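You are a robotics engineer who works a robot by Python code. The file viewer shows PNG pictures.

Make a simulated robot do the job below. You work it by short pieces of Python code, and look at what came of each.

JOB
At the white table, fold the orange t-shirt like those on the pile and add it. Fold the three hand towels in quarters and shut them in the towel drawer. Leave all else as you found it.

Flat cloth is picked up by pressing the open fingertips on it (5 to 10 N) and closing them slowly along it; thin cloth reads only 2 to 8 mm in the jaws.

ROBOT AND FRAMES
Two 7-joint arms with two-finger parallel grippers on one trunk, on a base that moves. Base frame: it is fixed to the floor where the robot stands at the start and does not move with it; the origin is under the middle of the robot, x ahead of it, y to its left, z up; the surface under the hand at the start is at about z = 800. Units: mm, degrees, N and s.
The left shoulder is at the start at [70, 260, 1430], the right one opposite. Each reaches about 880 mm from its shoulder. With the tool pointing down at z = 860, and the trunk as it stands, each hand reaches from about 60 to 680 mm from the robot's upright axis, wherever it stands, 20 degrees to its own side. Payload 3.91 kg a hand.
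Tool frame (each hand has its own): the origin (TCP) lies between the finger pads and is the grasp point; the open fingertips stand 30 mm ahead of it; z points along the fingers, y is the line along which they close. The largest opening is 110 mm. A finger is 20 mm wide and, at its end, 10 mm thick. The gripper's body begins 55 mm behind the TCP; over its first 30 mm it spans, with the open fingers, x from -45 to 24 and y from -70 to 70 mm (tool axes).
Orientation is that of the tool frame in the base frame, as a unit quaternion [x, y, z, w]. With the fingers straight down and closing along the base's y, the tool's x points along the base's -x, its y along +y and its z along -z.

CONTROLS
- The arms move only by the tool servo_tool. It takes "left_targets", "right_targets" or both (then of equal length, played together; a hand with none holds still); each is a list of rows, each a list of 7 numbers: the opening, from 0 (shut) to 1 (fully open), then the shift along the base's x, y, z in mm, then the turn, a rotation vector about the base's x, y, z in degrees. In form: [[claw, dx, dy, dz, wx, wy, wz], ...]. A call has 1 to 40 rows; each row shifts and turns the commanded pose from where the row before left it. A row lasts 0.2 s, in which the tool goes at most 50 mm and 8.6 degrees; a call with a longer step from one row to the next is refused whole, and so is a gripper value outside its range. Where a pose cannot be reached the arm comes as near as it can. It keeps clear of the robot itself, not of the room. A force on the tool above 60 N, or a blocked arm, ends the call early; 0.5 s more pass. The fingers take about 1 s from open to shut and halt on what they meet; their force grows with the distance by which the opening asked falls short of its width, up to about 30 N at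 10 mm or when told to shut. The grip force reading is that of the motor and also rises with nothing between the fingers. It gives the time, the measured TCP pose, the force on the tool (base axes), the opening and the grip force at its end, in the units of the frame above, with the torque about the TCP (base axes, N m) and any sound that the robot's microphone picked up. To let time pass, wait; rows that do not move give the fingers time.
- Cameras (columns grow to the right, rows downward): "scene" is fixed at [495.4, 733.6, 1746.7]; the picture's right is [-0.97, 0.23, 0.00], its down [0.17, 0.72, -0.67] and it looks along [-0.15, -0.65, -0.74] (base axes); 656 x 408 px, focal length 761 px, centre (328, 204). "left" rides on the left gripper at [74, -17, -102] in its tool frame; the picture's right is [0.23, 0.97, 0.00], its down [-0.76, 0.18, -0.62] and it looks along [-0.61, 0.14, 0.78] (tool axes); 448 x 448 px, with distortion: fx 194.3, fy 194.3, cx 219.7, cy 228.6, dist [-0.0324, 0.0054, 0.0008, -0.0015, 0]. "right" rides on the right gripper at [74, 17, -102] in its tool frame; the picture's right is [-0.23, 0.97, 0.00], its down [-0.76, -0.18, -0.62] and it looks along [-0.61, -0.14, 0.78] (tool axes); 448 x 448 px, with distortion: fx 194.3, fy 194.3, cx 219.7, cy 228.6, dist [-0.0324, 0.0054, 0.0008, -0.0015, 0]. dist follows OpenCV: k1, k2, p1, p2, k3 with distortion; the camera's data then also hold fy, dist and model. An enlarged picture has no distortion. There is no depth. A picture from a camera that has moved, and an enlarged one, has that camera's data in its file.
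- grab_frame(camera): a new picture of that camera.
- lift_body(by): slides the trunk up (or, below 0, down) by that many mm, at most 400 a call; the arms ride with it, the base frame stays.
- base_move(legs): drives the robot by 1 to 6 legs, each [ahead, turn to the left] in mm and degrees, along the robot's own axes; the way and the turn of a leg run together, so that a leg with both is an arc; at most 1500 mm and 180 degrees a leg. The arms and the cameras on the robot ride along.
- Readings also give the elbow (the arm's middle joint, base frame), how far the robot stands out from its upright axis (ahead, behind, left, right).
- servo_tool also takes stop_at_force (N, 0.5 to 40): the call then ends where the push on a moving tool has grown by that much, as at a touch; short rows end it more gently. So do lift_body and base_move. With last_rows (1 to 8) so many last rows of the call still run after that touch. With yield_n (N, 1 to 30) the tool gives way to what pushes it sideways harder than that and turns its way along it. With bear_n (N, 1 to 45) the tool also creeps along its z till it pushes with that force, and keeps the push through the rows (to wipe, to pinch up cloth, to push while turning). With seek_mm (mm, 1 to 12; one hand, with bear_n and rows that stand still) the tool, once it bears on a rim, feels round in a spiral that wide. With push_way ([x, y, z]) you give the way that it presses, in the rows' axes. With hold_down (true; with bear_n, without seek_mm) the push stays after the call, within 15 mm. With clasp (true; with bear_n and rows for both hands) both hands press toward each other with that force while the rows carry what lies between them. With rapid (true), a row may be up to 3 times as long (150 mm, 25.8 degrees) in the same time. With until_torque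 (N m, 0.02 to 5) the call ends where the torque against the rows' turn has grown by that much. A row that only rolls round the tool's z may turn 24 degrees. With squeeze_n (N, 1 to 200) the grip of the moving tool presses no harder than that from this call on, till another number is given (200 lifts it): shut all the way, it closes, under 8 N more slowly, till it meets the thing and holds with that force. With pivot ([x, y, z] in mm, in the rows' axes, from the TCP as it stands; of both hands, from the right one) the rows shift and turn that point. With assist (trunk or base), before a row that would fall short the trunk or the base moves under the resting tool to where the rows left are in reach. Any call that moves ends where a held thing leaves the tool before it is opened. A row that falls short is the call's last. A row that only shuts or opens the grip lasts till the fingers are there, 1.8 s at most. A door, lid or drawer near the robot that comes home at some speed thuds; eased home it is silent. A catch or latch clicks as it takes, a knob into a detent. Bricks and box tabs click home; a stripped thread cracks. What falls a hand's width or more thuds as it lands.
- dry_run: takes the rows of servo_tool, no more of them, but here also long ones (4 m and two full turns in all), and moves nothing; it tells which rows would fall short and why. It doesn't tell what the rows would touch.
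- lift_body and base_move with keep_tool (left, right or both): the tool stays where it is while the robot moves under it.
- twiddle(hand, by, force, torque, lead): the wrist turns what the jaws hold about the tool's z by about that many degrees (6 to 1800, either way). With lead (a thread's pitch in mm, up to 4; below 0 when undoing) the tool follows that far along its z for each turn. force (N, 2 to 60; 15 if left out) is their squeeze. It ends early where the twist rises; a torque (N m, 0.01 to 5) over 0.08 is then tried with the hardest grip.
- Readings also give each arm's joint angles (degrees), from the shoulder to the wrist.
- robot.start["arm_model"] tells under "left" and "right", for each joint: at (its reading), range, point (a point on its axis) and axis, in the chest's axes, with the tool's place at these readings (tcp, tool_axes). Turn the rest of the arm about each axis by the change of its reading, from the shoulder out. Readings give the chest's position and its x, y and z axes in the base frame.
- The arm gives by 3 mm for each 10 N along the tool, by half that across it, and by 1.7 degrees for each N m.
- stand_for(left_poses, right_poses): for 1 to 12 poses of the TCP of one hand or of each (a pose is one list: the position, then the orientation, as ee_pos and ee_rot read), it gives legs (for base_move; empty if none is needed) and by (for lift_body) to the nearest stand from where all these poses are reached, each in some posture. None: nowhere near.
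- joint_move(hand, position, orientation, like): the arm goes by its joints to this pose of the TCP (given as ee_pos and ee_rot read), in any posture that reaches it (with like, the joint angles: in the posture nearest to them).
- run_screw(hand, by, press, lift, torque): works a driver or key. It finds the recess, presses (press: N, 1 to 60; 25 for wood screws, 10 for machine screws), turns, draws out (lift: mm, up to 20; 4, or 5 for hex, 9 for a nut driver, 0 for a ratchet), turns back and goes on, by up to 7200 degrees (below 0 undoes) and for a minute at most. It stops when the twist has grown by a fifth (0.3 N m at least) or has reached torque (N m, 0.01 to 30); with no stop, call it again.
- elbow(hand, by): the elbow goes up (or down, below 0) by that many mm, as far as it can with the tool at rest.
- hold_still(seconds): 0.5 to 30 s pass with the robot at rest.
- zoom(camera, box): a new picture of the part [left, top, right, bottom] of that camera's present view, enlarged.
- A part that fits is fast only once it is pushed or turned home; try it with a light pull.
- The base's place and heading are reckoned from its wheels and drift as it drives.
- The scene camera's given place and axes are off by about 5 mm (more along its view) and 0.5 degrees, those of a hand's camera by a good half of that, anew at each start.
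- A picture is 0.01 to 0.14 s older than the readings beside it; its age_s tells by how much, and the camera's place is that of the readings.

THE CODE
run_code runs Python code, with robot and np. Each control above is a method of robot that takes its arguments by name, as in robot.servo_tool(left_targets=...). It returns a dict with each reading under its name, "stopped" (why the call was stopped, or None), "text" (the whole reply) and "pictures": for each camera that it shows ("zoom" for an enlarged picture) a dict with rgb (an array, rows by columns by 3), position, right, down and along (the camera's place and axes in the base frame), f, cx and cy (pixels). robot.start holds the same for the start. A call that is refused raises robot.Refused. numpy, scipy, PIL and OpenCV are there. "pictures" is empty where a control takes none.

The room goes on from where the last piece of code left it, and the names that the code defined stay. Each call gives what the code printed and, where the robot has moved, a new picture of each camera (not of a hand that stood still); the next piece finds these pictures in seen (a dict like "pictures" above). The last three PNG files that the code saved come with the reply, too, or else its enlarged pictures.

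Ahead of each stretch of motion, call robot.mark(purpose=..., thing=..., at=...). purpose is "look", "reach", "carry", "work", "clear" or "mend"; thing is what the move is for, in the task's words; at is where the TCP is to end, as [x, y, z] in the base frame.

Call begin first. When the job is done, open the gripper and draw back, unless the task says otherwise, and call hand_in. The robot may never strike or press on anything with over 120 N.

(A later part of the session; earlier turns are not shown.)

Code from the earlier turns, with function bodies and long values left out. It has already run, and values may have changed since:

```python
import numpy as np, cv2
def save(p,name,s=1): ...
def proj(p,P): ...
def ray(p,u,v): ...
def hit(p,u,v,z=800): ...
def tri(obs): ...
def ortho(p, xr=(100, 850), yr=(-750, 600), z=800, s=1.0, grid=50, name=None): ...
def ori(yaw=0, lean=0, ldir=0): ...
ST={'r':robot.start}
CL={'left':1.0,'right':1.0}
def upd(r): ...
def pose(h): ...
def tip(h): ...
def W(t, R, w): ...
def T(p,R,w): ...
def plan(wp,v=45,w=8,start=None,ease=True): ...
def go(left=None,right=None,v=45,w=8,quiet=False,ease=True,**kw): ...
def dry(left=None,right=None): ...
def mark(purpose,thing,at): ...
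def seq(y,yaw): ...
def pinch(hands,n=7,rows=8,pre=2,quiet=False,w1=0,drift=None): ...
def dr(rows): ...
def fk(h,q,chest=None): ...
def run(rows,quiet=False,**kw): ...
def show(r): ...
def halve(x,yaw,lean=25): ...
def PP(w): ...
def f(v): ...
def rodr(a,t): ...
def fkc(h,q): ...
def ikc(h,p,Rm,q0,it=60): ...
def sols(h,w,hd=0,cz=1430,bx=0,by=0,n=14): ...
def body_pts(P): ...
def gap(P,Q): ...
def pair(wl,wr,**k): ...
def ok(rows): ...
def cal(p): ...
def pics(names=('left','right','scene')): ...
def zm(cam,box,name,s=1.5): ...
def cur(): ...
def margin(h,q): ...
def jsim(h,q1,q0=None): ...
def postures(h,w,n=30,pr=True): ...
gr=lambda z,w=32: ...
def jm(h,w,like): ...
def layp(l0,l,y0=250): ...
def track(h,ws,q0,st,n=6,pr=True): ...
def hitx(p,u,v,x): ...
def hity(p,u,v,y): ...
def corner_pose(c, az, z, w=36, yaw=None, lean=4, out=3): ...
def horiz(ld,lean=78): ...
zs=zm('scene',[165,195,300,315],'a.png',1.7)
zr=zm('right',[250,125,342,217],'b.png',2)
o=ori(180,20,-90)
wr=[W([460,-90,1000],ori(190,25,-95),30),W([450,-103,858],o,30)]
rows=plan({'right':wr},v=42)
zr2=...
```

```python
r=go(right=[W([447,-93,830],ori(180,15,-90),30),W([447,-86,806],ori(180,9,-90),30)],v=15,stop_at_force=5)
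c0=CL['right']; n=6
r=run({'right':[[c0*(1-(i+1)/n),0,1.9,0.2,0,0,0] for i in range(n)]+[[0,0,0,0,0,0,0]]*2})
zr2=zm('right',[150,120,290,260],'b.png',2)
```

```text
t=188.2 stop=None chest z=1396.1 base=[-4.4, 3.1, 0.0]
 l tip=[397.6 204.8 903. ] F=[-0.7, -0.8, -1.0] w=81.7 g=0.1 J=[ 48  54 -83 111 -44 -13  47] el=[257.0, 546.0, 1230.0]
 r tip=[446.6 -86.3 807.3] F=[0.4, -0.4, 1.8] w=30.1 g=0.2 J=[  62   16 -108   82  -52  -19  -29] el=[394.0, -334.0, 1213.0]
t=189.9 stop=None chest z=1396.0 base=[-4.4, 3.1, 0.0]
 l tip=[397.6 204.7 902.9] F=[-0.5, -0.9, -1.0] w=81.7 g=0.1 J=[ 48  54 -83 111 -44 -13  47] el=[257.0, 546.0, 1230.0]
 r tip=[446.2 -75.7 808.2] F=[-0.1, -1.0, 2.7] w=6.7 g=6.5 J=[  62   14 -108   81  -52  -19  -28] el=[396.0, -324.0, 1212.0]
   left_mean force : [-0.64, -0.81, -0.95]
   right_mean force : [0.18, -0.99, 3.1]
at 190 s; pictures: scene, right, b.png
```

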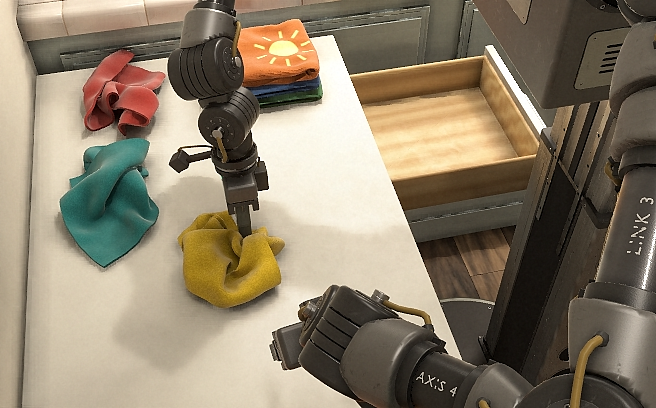

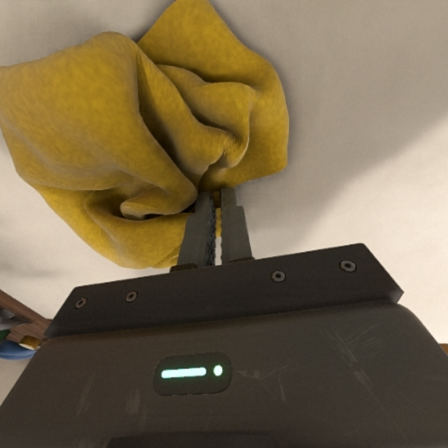

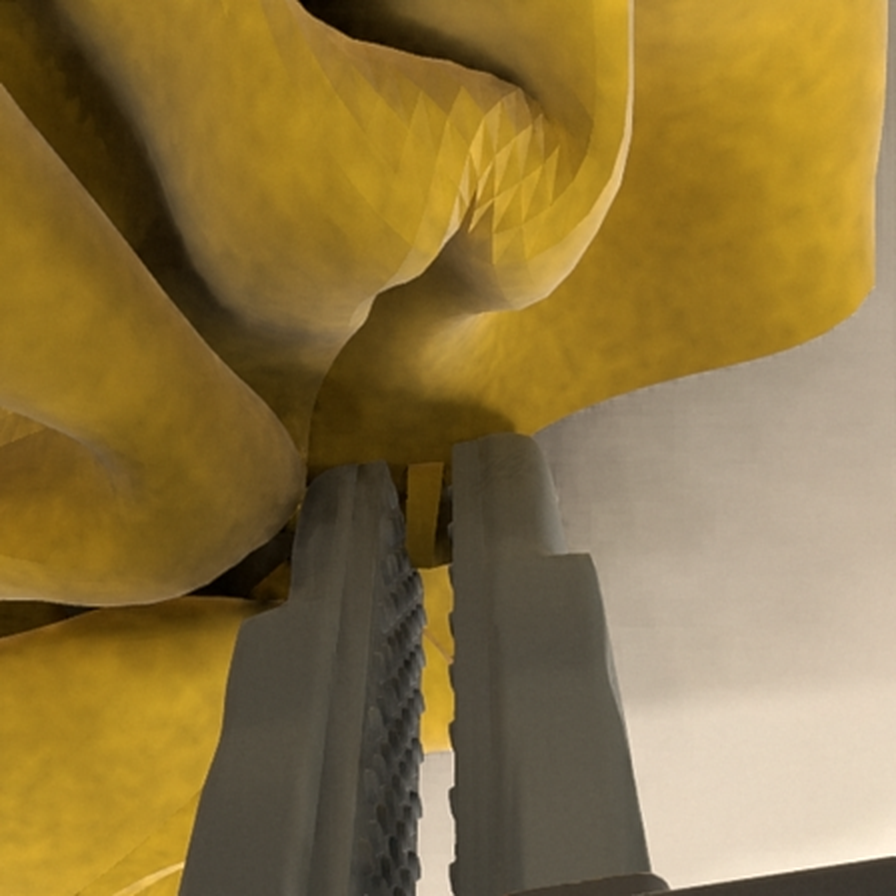

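```python
mark('work','yellow hand towel',[468,-67,1255])
r=go(right=[W([446,-78,870],ori(180,12,-90),0)],v=20)
zr2=zm('right',[150,120,290,260],'b.png',2); z=zm('scene',[200,160,300,240],'a.png',1.3)
```

```text
t=191.4 stop=None chest z=1396.7 base=[-4.4, 3.1, 0.0]
 l tip=[397.7 204.8 902.9] F=[-0.5, -0.7, -1.1] w=81.7 g=0.1 J=[ 47  54 -83 111 -44 -13  47] el=[257.0, 546.0, 1231.0]
 r tip=[447.  -77.8 868.9] F=[-0.2, 0.0, 0.3] w=2.5 g=29.9 J=[  67   19 -105   92  -56  -18  -22] el=[406.0, -353.0, 1247.0]
at 191 s; pictures: scene, right, b.png, a.png
```

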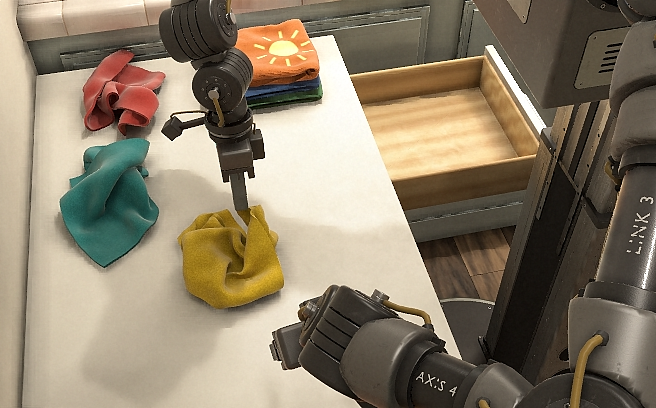

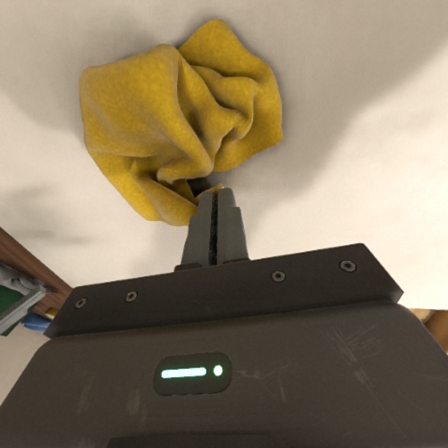

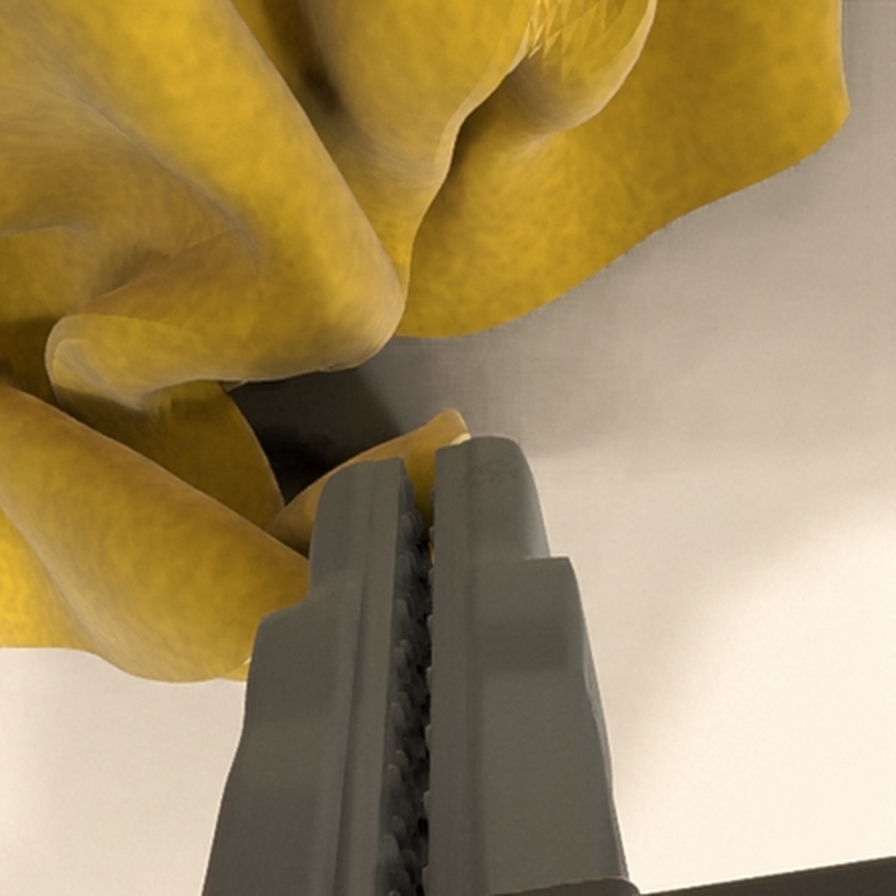

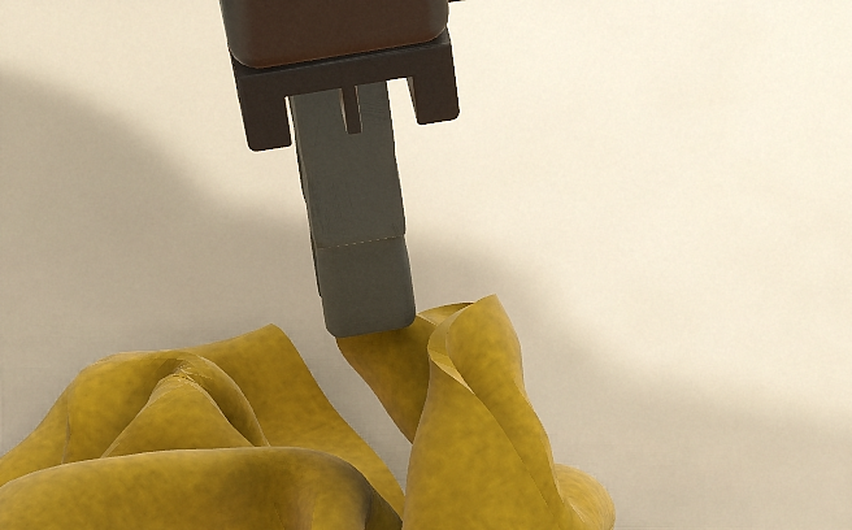

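```python
mark('mend','yellow hand towel',[446,-85,838])
r=go(right=[W([446,-80,824],ori(180,12,-90),0)],v=20,quiet=True)
r=run({'right':[[24/110,0,0,0,0,0,0]]})
zr2=zm('right',[150,120,290,260],'b.png',2); z=zm('scene',[200,180,300,260],'a.png',1.3)
```

```text
t=193.5 stop=None chest z=1396.7 base=[-4.4, 3.1, 0.0]
 l tip=[397.7 204.7 902.9] F=[-0.6, -0.9, -0.9] w=81.7 g=0.1 J=[ 47  54 -83 111 -44 -13  47] el=[257.0, 546.0, 1231.0]
 r tip=[445.9 -80.2 823.8] F=[0.1, 0.0, 0.5] w=23.6 g=0.0 J=[  63   18 -107   85  -51  -18  -29] el=[395.0, -346.0, 1220.0]
   left_mean force : [-0.61, -0.9, -0.97]
   right_mean force : [-0.08, 0.18, 0.45]
at 194 s; pictures: scene, right, b.png, a.png
```

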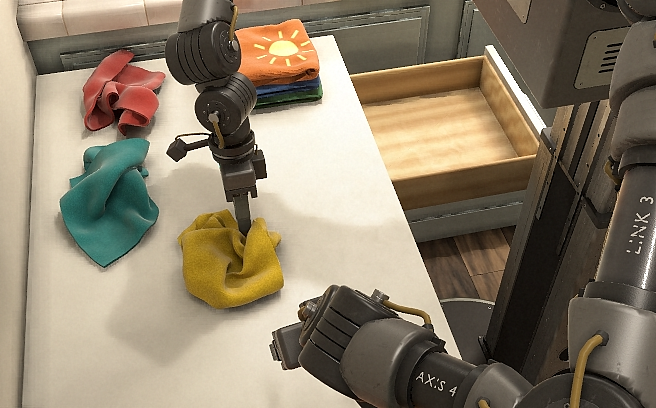

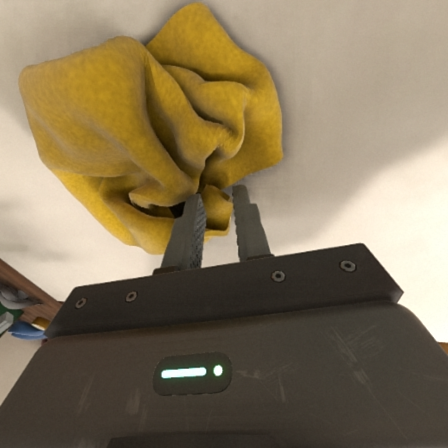

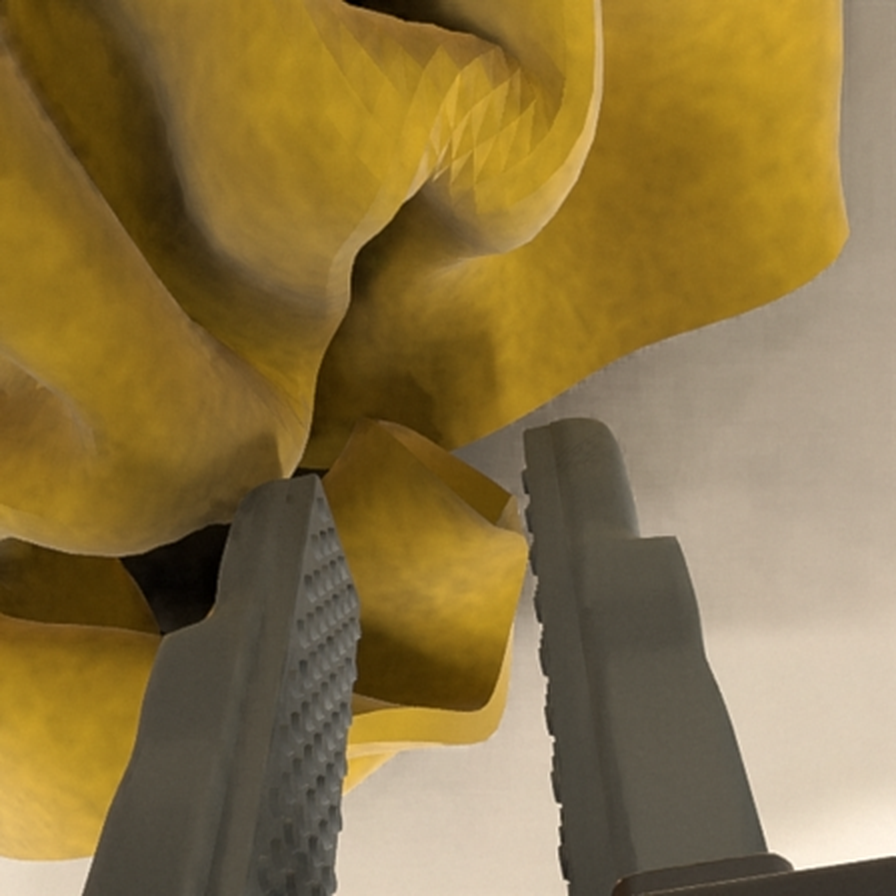

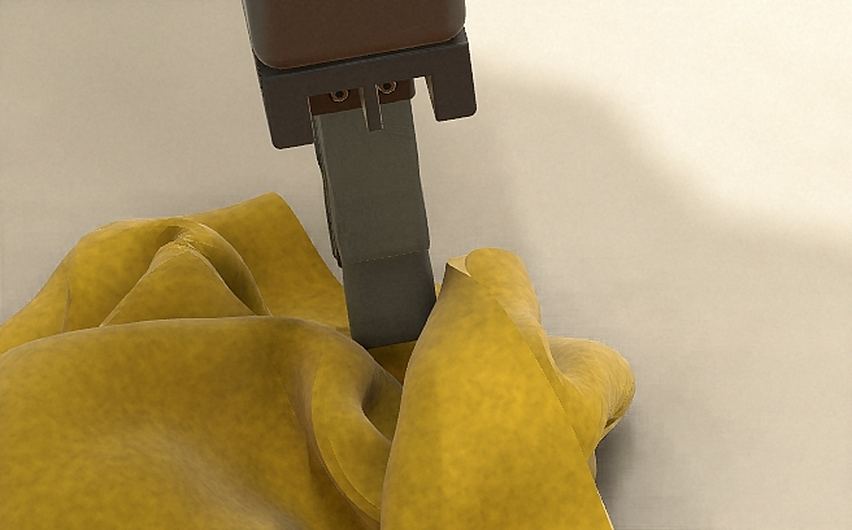

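```python
print('bend',tri([(z,500/1.3,250/1.3),(zr2,497/2,737/2)]))
print('inner top',tri([(z,447/1.3,262/1.3),(zr2,350/2,733/2)]))
for zz in (810,815,820): print(hit(zr2,525/2,540/2,zz),hit(zr2,370/2,420/2,zz),hit(zr2,512/2,497/2,zz))
```

```text
bend (array([415.9, -81.2, 830.2]), [2.1, 2.1])
inner top (array([429.8, -68. , 844.1]), [2.2, 2.2])
[431.4 -85.8 810. ] [451.7 -68.6 810. ] [438.3 -85.2 810. ]
[434.6 -87.2 815. ] [454.1 -70.6 815. ] [441.3 -86.7 815. ]
[437.8 -88.6 820. ] [456.6 -72.7 820. ] [444.2 -88.1 820. ]
at 194 s; pictures: none, as the robot has not moved
```

```python
r=go(right=[W([438,-79,818],ori(180,10,-90),30),W([436,-78,804],ori(180,8,-90),30)],v=10,stop_at_force=6)
c0=CL['right']; n=5; c1=13/110
r=run({'right':[[c0+(c1-c0)*(i+1)/n,0,1.4,0,0,0,0] for i in range(n)]+[[c1,0,0,2.5,0,0,0],[0,0,0,0,0,0,0],[0,0,0,0,0,0,0]]})
zr2=zm('right',[150,120,290,260],'b.png',2)
```

```text
t=195.1 stop=None chest z=1396.7 base=[-4.4, 3.1, 0.0]
 l tip=[397.6 204.9 903. ] F=[-0.6, -1.0, -1.0] w=81.7 g=0.1 J=[ 47  54 -83 111 -44 -13  47] el=[257.0, 546.0, 1231.0]
 r tip=[436.  -77.7 805.1] F=[0.3, 0.3, 2.5] w=29.7 g=0.1 J=[  61   14 -108   82  -53  -21  -27] el=[394.0, -324.0, 1209.0]
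t=197.2 stop=None chest z=1396.7 base=[-4.4, 3.1, 0.0]
 l tip=[397.6 204.8 903. ] F=[-0.7, -0.9, -0.7] w=81.7 g=0.2 J=[ 47  54 -83 111 -44 -13  47] el=[257.0, 546.0, 1231.0]
 r tip=[435.4 -71.1 807.3] F=[-0.1, 0.3, 1.9] w=2.5 g=29.8 J=[  62   13 -108   82  -54  -21  -26] el=[395.0, -317.0, 1209.0]
   left_mean force : [-0.64, -0.91, -0.93]
   right_mean force : [-0.25, 0.43, 1.86]
at 197 s; pictures: scene, right, b.png
```

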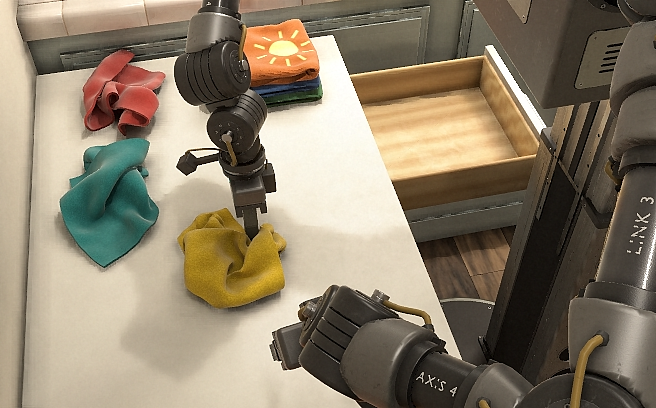

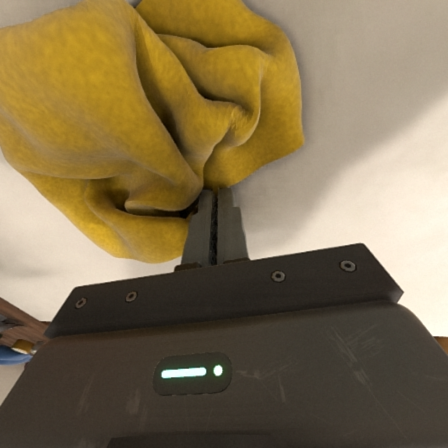

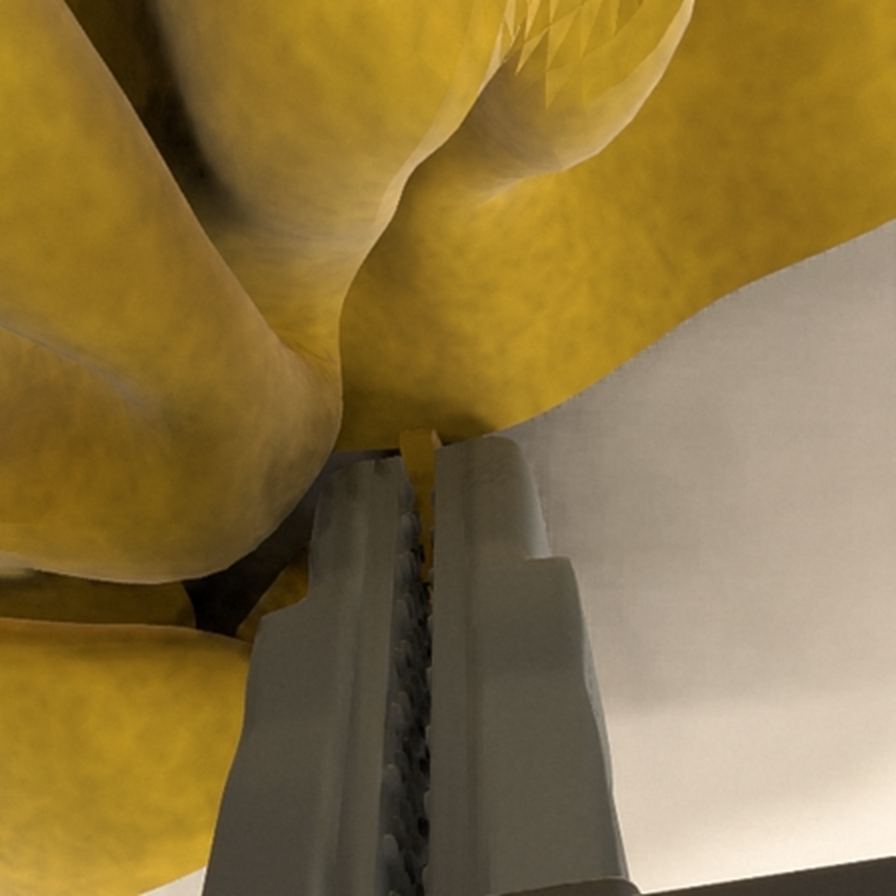

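```python
wr=[W([436,-74,880],ori(180,10,-90),0),W([455,-60,1060],ori(180,22,-90),0),W([470,-30,1235],ori(180,35,-95),0)]
rows=plan({'right':wr},v=38)
if dr(rows):
    mark('work','yellow hand towel',[468,-47,1260])
    r=run(rows)
zs=zm('scene',[110,0,330,300],'a.png',1.6)
z1=zm('scene',[160,0,240,60],'c.png',1.0)
zr=zm('right',[140,100,340,270],'b.png',1.8)
```

```text
DRY: every row is in reach
t=200.7 stop=None chest z=1397.1 base=[-4.4, 3.1, 0.0]
 l tip=[397.7 204.7 903. ] F=[-0.4, -1.0, -1.0] w=81.7 g=0.1 J=[ 47  54 -83 111 -44 -13  47] el=[257.0, 546.0, 1231.0]
 r tip=[ 470.4  -29.7 1234.3] F=[-0.3, 0.6, -0.1] w=2.5 g=29.8 J=[ 95  31 -80 118 -64   7   2] el=[409.0, -427.0, 1435.0]
at 202 s; pictures: scene, right, a.png, c.png, b.png
```

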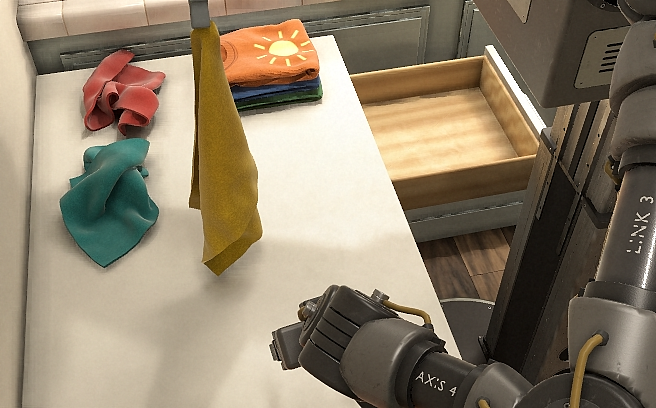

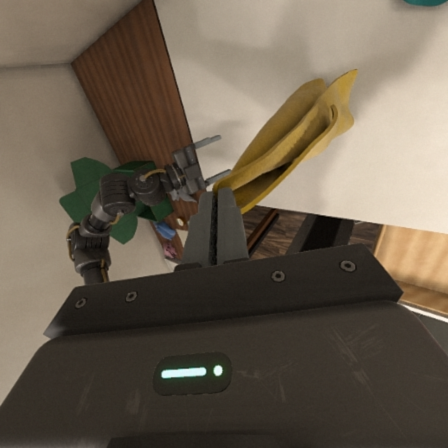

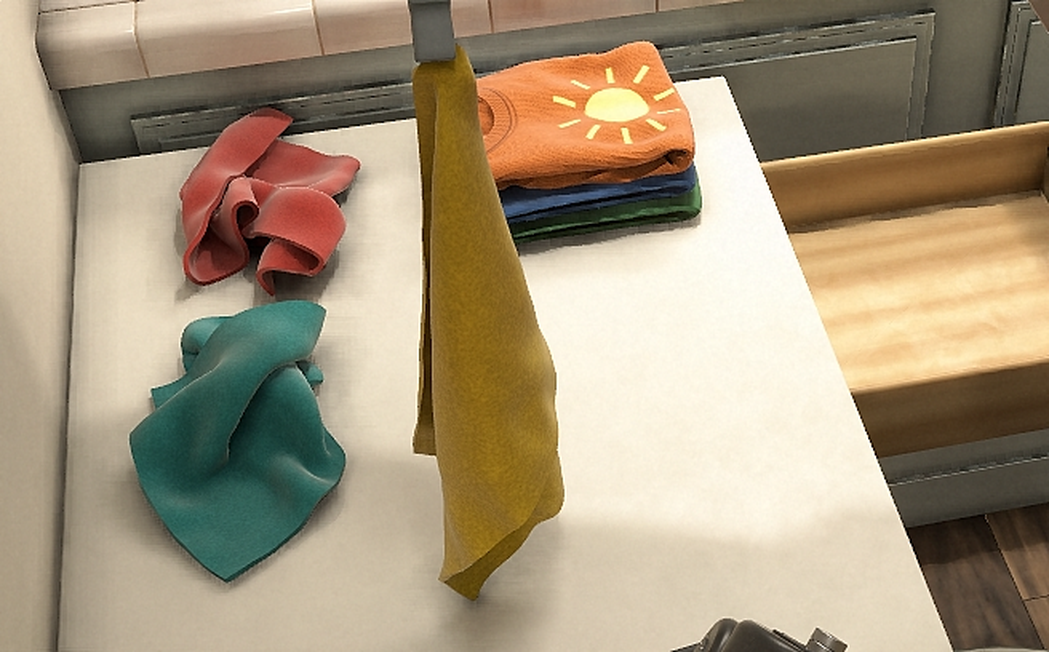

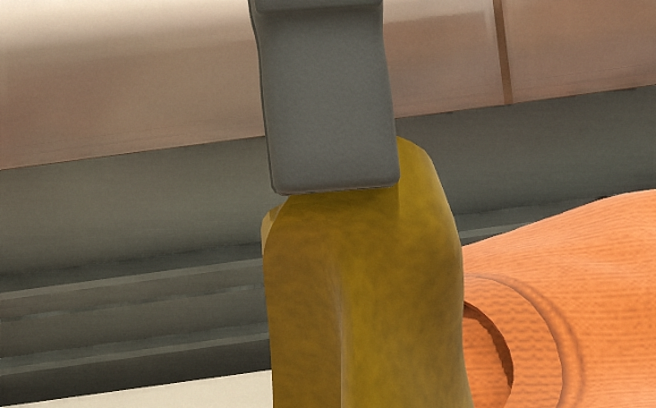

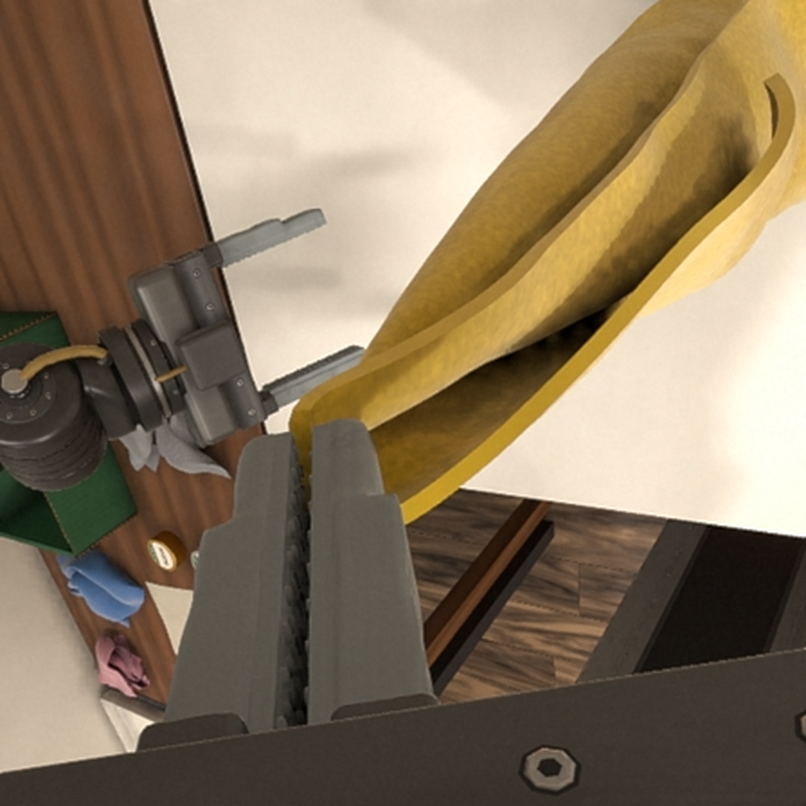

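```python
zr=zm('right',[290,50,380,160],'a.png',2)
zr3=zm('right',[185,165,255,235],'b.png',1.5)
zs=zm('scene',[170,170,290,290],'c.png',1.3)
```

```text
at 205 s; pictures: a.png, b.png, c.png
```

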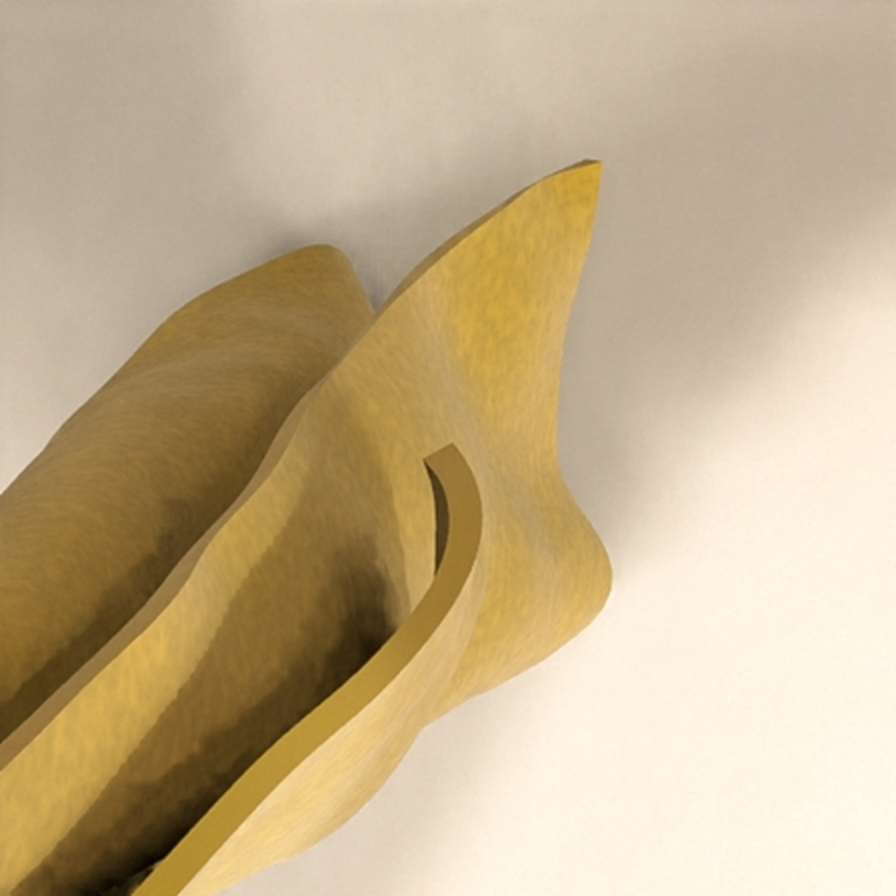

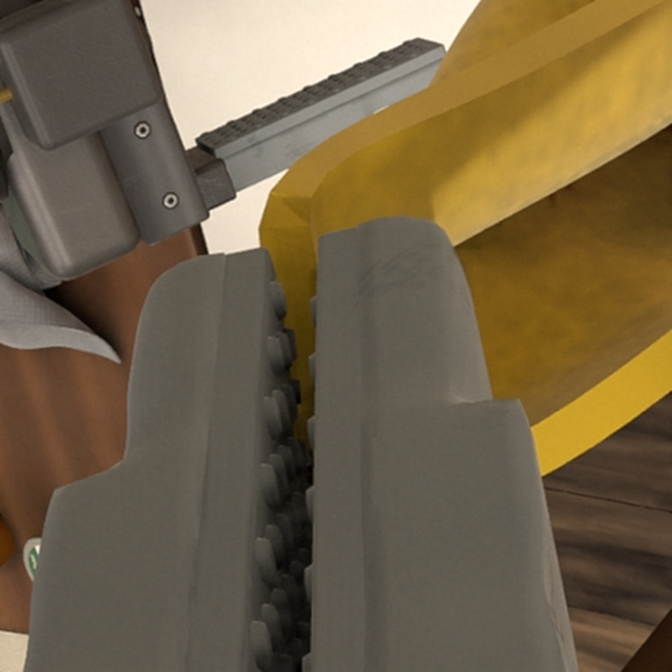

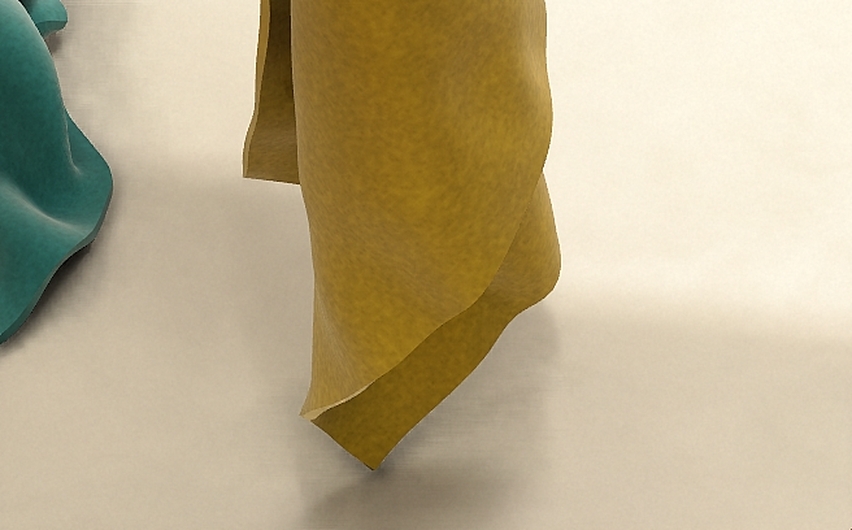

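```python
tp=tip('right')
for nm,a,b in [('c1',(245,177),(600,162)),('c1edge',(256,108),(470,232)),('c1low',(299,184),(560,400)),('bot',(375,468),(325,246)),('side',(560,275),(610,580))]:
    X,res=tri([(zs,a[0]/1.3,a[1]/1.3),(zr,b[0]/2,b[1]/2)]); print(nm,X,res,np.linalg.norm(X-tp).round())
for zz in (1000,1030,1060):
    X=hit(zr,440/2,452/2,zz); print(X,np.linalg.norm(X-tp).round())
print(ST['r']['right_width'],ST['r']['right_grasp_force'])
```

```text
c1 [525.2 -69.8 886.3] [1.4, 1.4] 355.0
c1edge [518.6 -55.6 933.5] [0.5, 0.5] 306.0
c1low [495.9 -67.4 883.8] [13.2, 13.2] 353.0
bot [ 5.087e+02 -2.000e-01  8.018e+02] [8.9, 8.9] 435.0
side [424.6 -77.5 796.3] [3.2, 3.2] 443.0
[ 491.7  -65.8 1000. ] 238.0
[ 495.7  -70.8 1030. ] 210.0
[ 499.7  -75.7 1060. ] 183.0
2.5 29.8
at 205 s; pictures: none, as the robot has not moved
```

```python
wr=[W([470,-22,1255],ori(225,35,-92),0),W([470,-15,1270],ori(270,35,-90),0)]
wl=[W([450,190,930],ori(-88,48,92),65),W([505,160,960],ori(-90,68,90),50)]
rows=plan({'left':wl,'right':wr},v=30,w=6)
if dr(rows):
    mark('reach','yellow hand towel',[510,55,940])
    r=run(rows)
    zs=zm('scene',[110,100,300,330],'a.png',1.6)
    zl=zm('left',[90,60,330,280],'b.png',2)
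    zr=zm('right',[140,60,340,260],'c.png',1.6)
```

```text
DRY: every row is in reach
t=208.3 stop=None chest z=1395.9 base=[-4.4, 3.1, 0.0]
 l tip=[505.2 159.4 960.2] F=[-1.9, -2.1, -2.7] w=49.9 g=0.0 J=[ 48  44 -76  77 -36  38  29] el=[292.0, 501.0, 1205.0]
 r tip=[ 469.6  -15.7 1269.6] F=[-0.3, 0.3, -0.1] w=2.5 g=30.3 J=[103  29 -84 114 -60  15 -85] el=[407.0, -414.0, 1476.0]
at 210 s; pictures: scene, right, left, a.png, b.png, c.png
```

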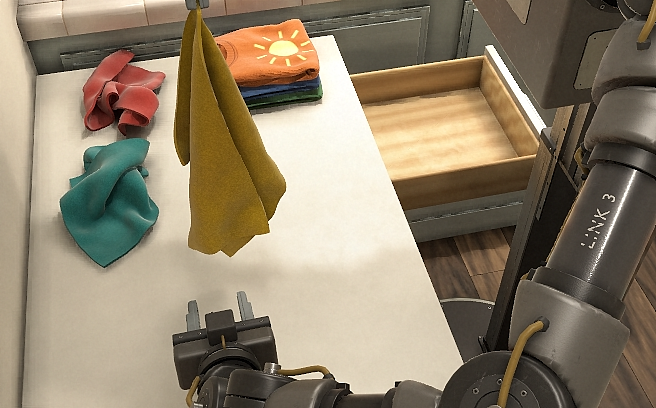

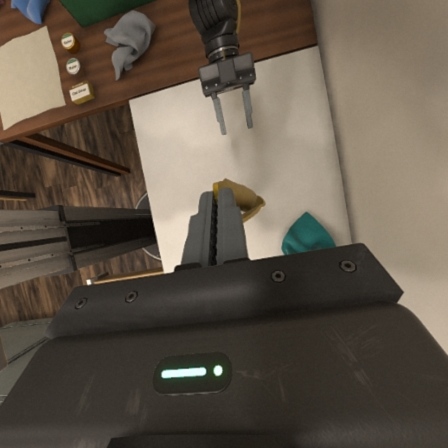

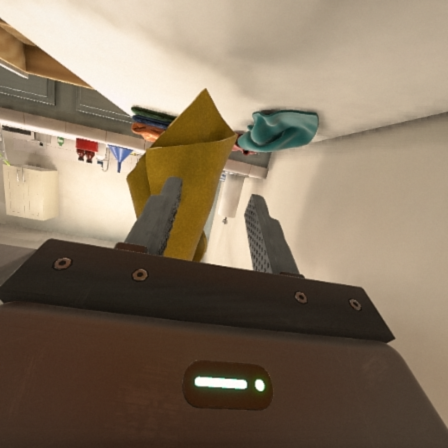

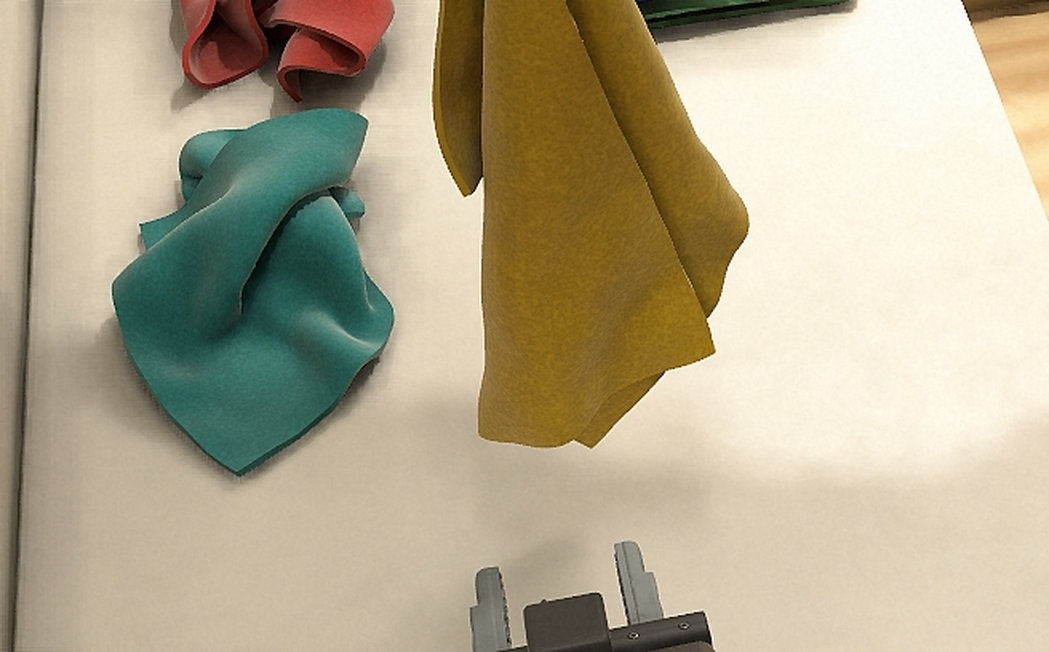

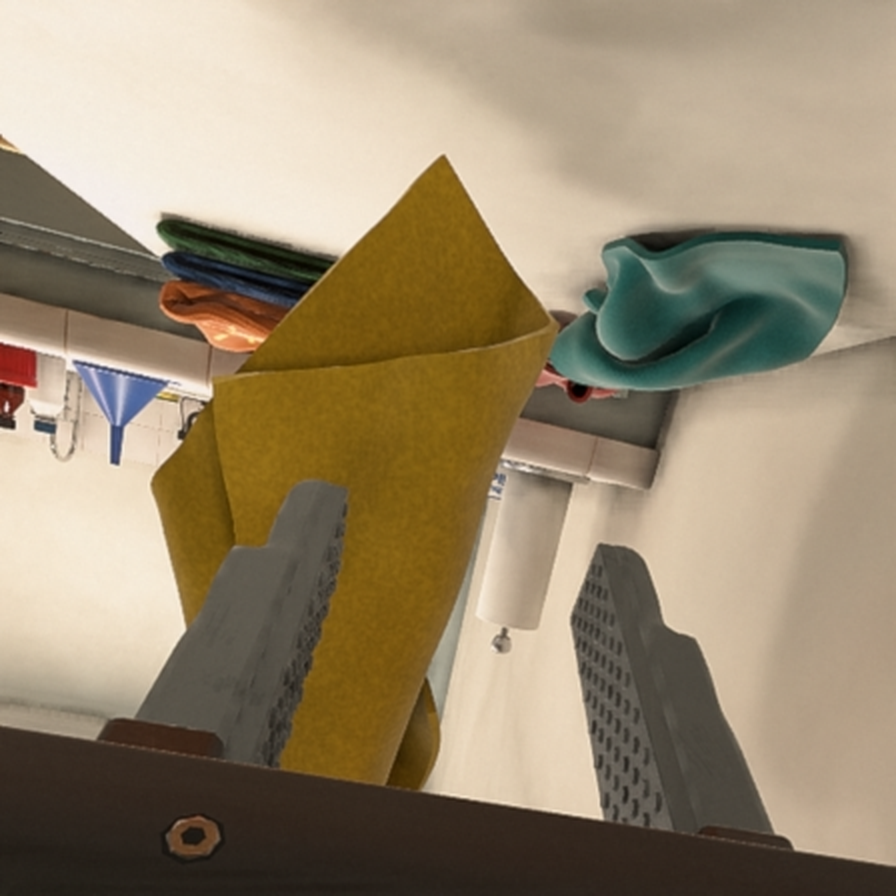

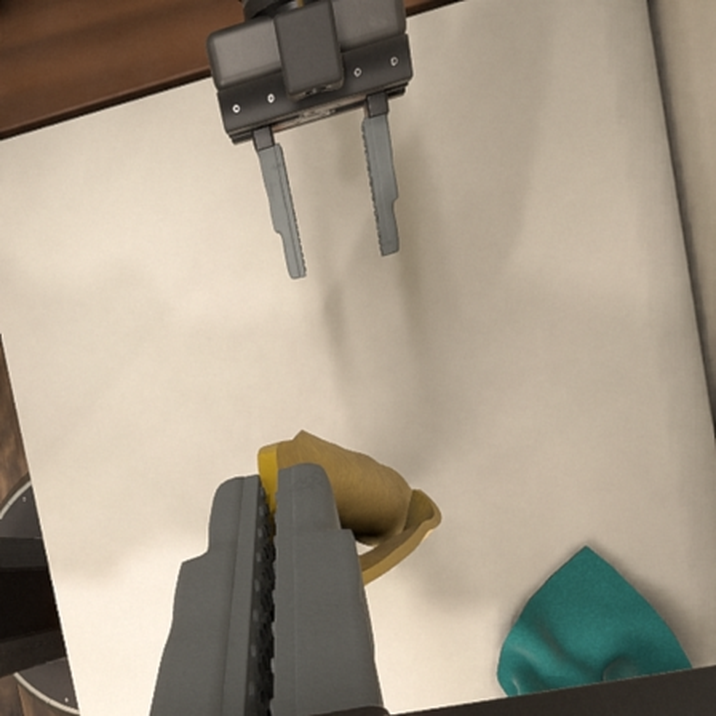

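```python
tp=tip('right')
for nm,a,b in [('c1',(715,352),(215,380)),('bend',(480,435),(555,327)),('bot',(592,447),(444,156)),('side',(748,225),(152,483))]:
    X,res=tri([(zs,a[0]/1.6,a[1]/1.6),(zl,b[0]/2,b[1]/2)]); print(nm,X,res,np.linalg.norm(X-tp).round())
def on_curve(p1,uv1,p2,poly):
    # point of picture 1 matched to the nearest point of a polyline in picture 2
    best=None
    for a,b in zip(poly[:-1],poly[1:]):
        for t in np.linspace(0,1,30):
            q=np.array(a)*(1-t)+np.array(b)*t; X,res=tri([(p1,*uv1),(p2,*q)])
            if best is None or res[0]<best[1]: best=(X,res[0])
    return best
print('long edge',on_curve(zs,(690/1.6,280/1.6),zl,[(215/2,380/2),(222/2,460/2),(235/2,545/2)]))
print('short edge',on_curve(zs,(650/1.6,375/1.6),zl,[(215/2,380/2),(300/2,370/2),(400/2,358/2),(500/2,345/2)]))
```

```text
c1 [412.4  26.1 931.6] [0.7, 0.7] 345.0
bend [533.9  11.6 882.9] [1.5, 1.5] 393.0
bot [479.  -10.6 829.7] [0.7, 0.7] 440.0
side [383.8 -11.8 977.2] [3.3, 3.3] 305.0
long edge (array([421.6,  20.4, 980.7]), 0.1)
short edge (array([446.4,  22.7, 919. ]), 0.1)
at 210 s; pictures: none, as the robot has not moved
```

```python
def back(p,R,d): return np.array(p,float)-R.apply([0,0,d])
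oL=horiz(128,70); c=np.array([446,52,936.])
wr=[W([470,-15,1270],ori(235,35,-90),0)]
wl=[W(back(c,oL,65),oL,40)]
rows=plan({'left':wl,'right':wr},v=25,w=5)
if dr(rows):
    r=run(rows)
    zs=zm('scene',[160,150,320,310],'a.png',1.6)
    zl=zm('left',[120,80,320,280],'b.png',2)
```

```text
DRY: every row is in reach
t=214.1 stop=None chest z=1396.4 base=[-4.4, 3.1, 0.0]
 l tip=[408.5 100.4 958.2] F=[-2.2, -4.2, -1.3] w=39.8 g=0.1 J=[ 11  48 -66 116   7 -11  32] el=[134.0, 520.0, 1128.0]
 r tip=[ 469.7  -14.7 1270.3] F=[-0.2, 0.5, 0.0] w=2.5 g=29.4 J=[101  28 -81 114 -63  15 -50] el=[411.0, -410.0, 1469.0]
at 215 s; pictures: scene, right, left, a.png, b.png
```

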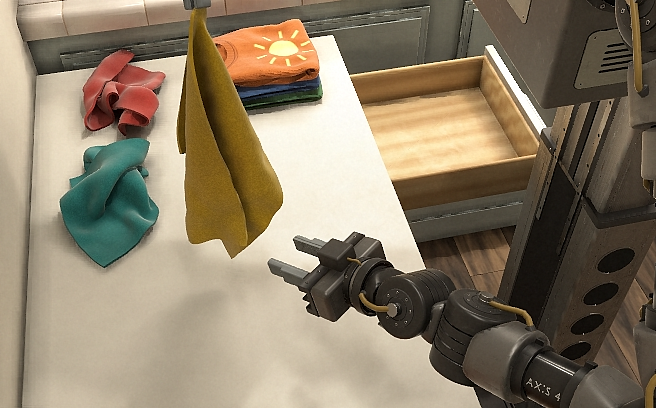

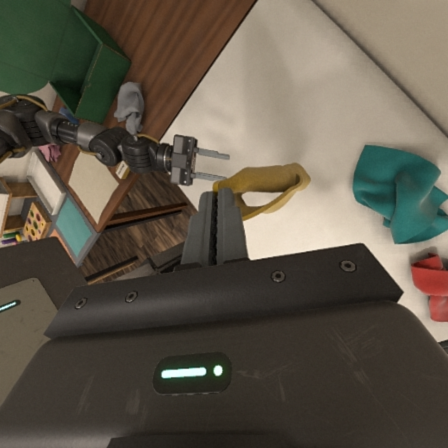

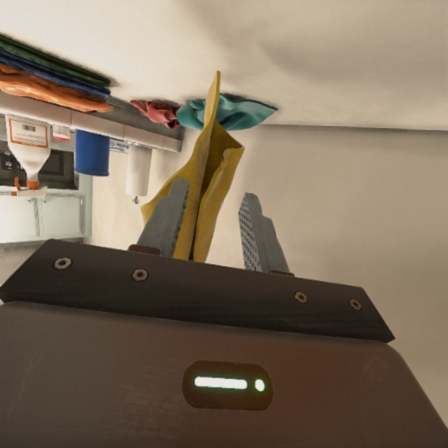

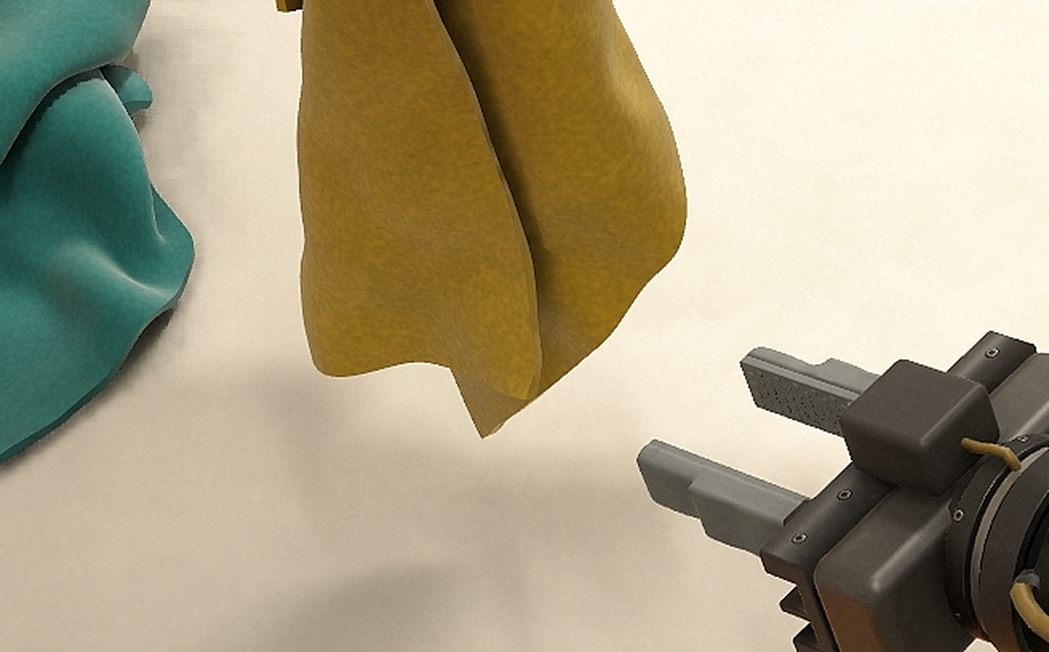

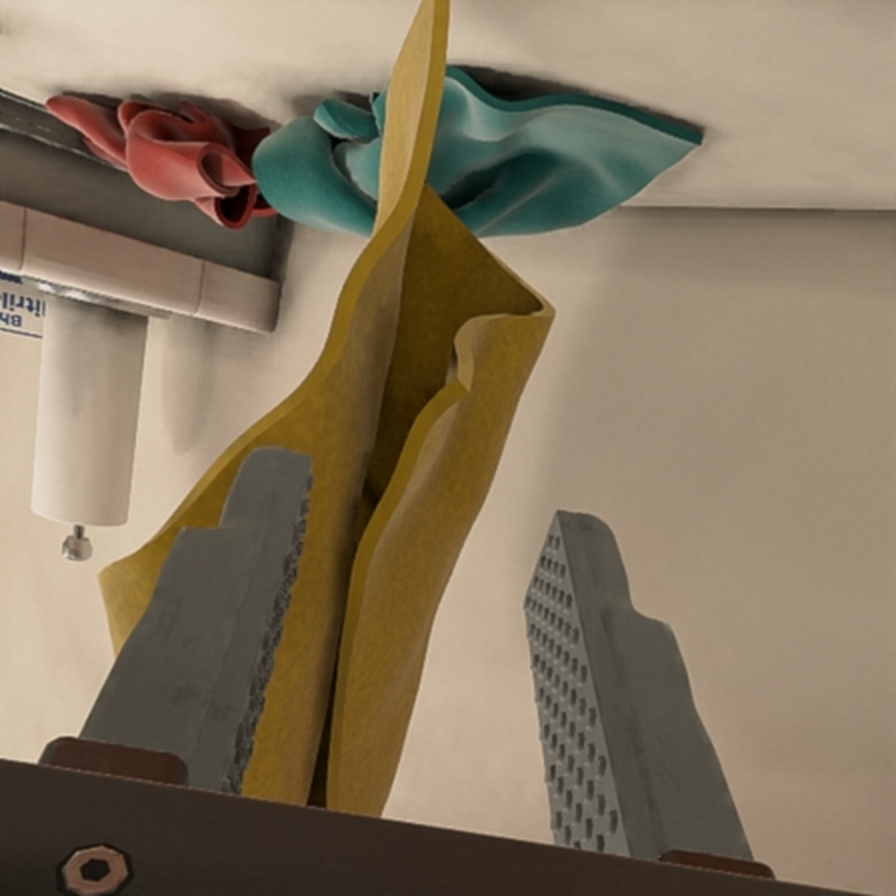

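```python
C=tri([(zs,530/1.6,400/1.6),(zl,462/2,385/2)]); print(C)
le=[(462/2,385/2),(425/2,420/2),(385/2,505/2),(360/2,570/2),(345/2,650/2),(335/2,800/2)]
for uv in [(537,330),(530,260),(510,190)]: print('long',on_curve(zs,(uv[0]/1.6,uv[1]/1.6),zl,le))
se=[(462/2,385/2),(458/2,345/2),(475/2,320/2),(550/2,317/2)]
for uv in [(490,390),(452,370),(400,365)]: print('short',on_curve(zs,(uv[0]/1.6,uv[1]/1.6),zl,se))
be=[(425/2,190/2),(345/2,300/2),(310/2,390/2),(240/2,440/2),(105/2,570/2)]
for uv in [(580,362),(630,300),(680,250)]: print('back',on_curve(zs,(uv[0]/1.6,uv[1]/1.6),zl,be))
```

```text
(array([458.4,  51.8, 929.1]), [5.7, 5.7])
long (array([455.6,  37.8, 941.4]), 0.1)
long (array([454.5,  28.7, 966.9]), 0.1)
long (array([457.7,  19.3, 992.4]), 0.1)
short (array([474.3,  37.1, 913.6]), 0.0)
short (array([485.9,  24.2, 912.3]), 0.1)
short (array([503.3,  15.2, 909.3]), 0.1)
back (array([441.2,  24.9, 905.8]), 0.2)
back (array([422.4,  31.5, 941.4]), 0.1)
back (array([403.7,  29. , 959.6]), 0.1)
at 215 s; pictures: none, as the robot has not moved
```

```python
p,R=pose('left'); t0=tip('left'); d=R.apply([0,0,1]); uu=R.apply([-1,0,0]); l=np.cross(uu,d); l*=np.sign(l[0])
tg=t0+103*d+6*l+5*uu; print(tg)
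r=go([W(t0+55*d+6*l+5*uu,oL,34),W(tg,oL,32)],v=20)
zs=zm('scene',[180,190,300,290],'a.png',1.4)
zl=zm('left',[150,120,300,270],'b.png',2)
```

```text
[473.4536362   25.96593606 928.10180997]
t=217.9 stop=None chest z=1396.4 base=[-4.4, 3.1, 0.0]
 l tip=[473.3  26.1 928.1] F=[-2.1, -4.2, -1.5] w=32.9 g=0.0 J=[ 18  33 -66 102   2 -13  32] el=[185.0, 442.0, 1084.0]
 r tip=[ 470.   -14.5 1270.2] F=[-0.2, 0.7, 0.1] w=2.5 g=29.8 J=[101  28 -81 114 -63  15 -50] el=[411.0, -410.0, 1469.0]
at 219 s; pictures: scene, left, a.png, b.png
```

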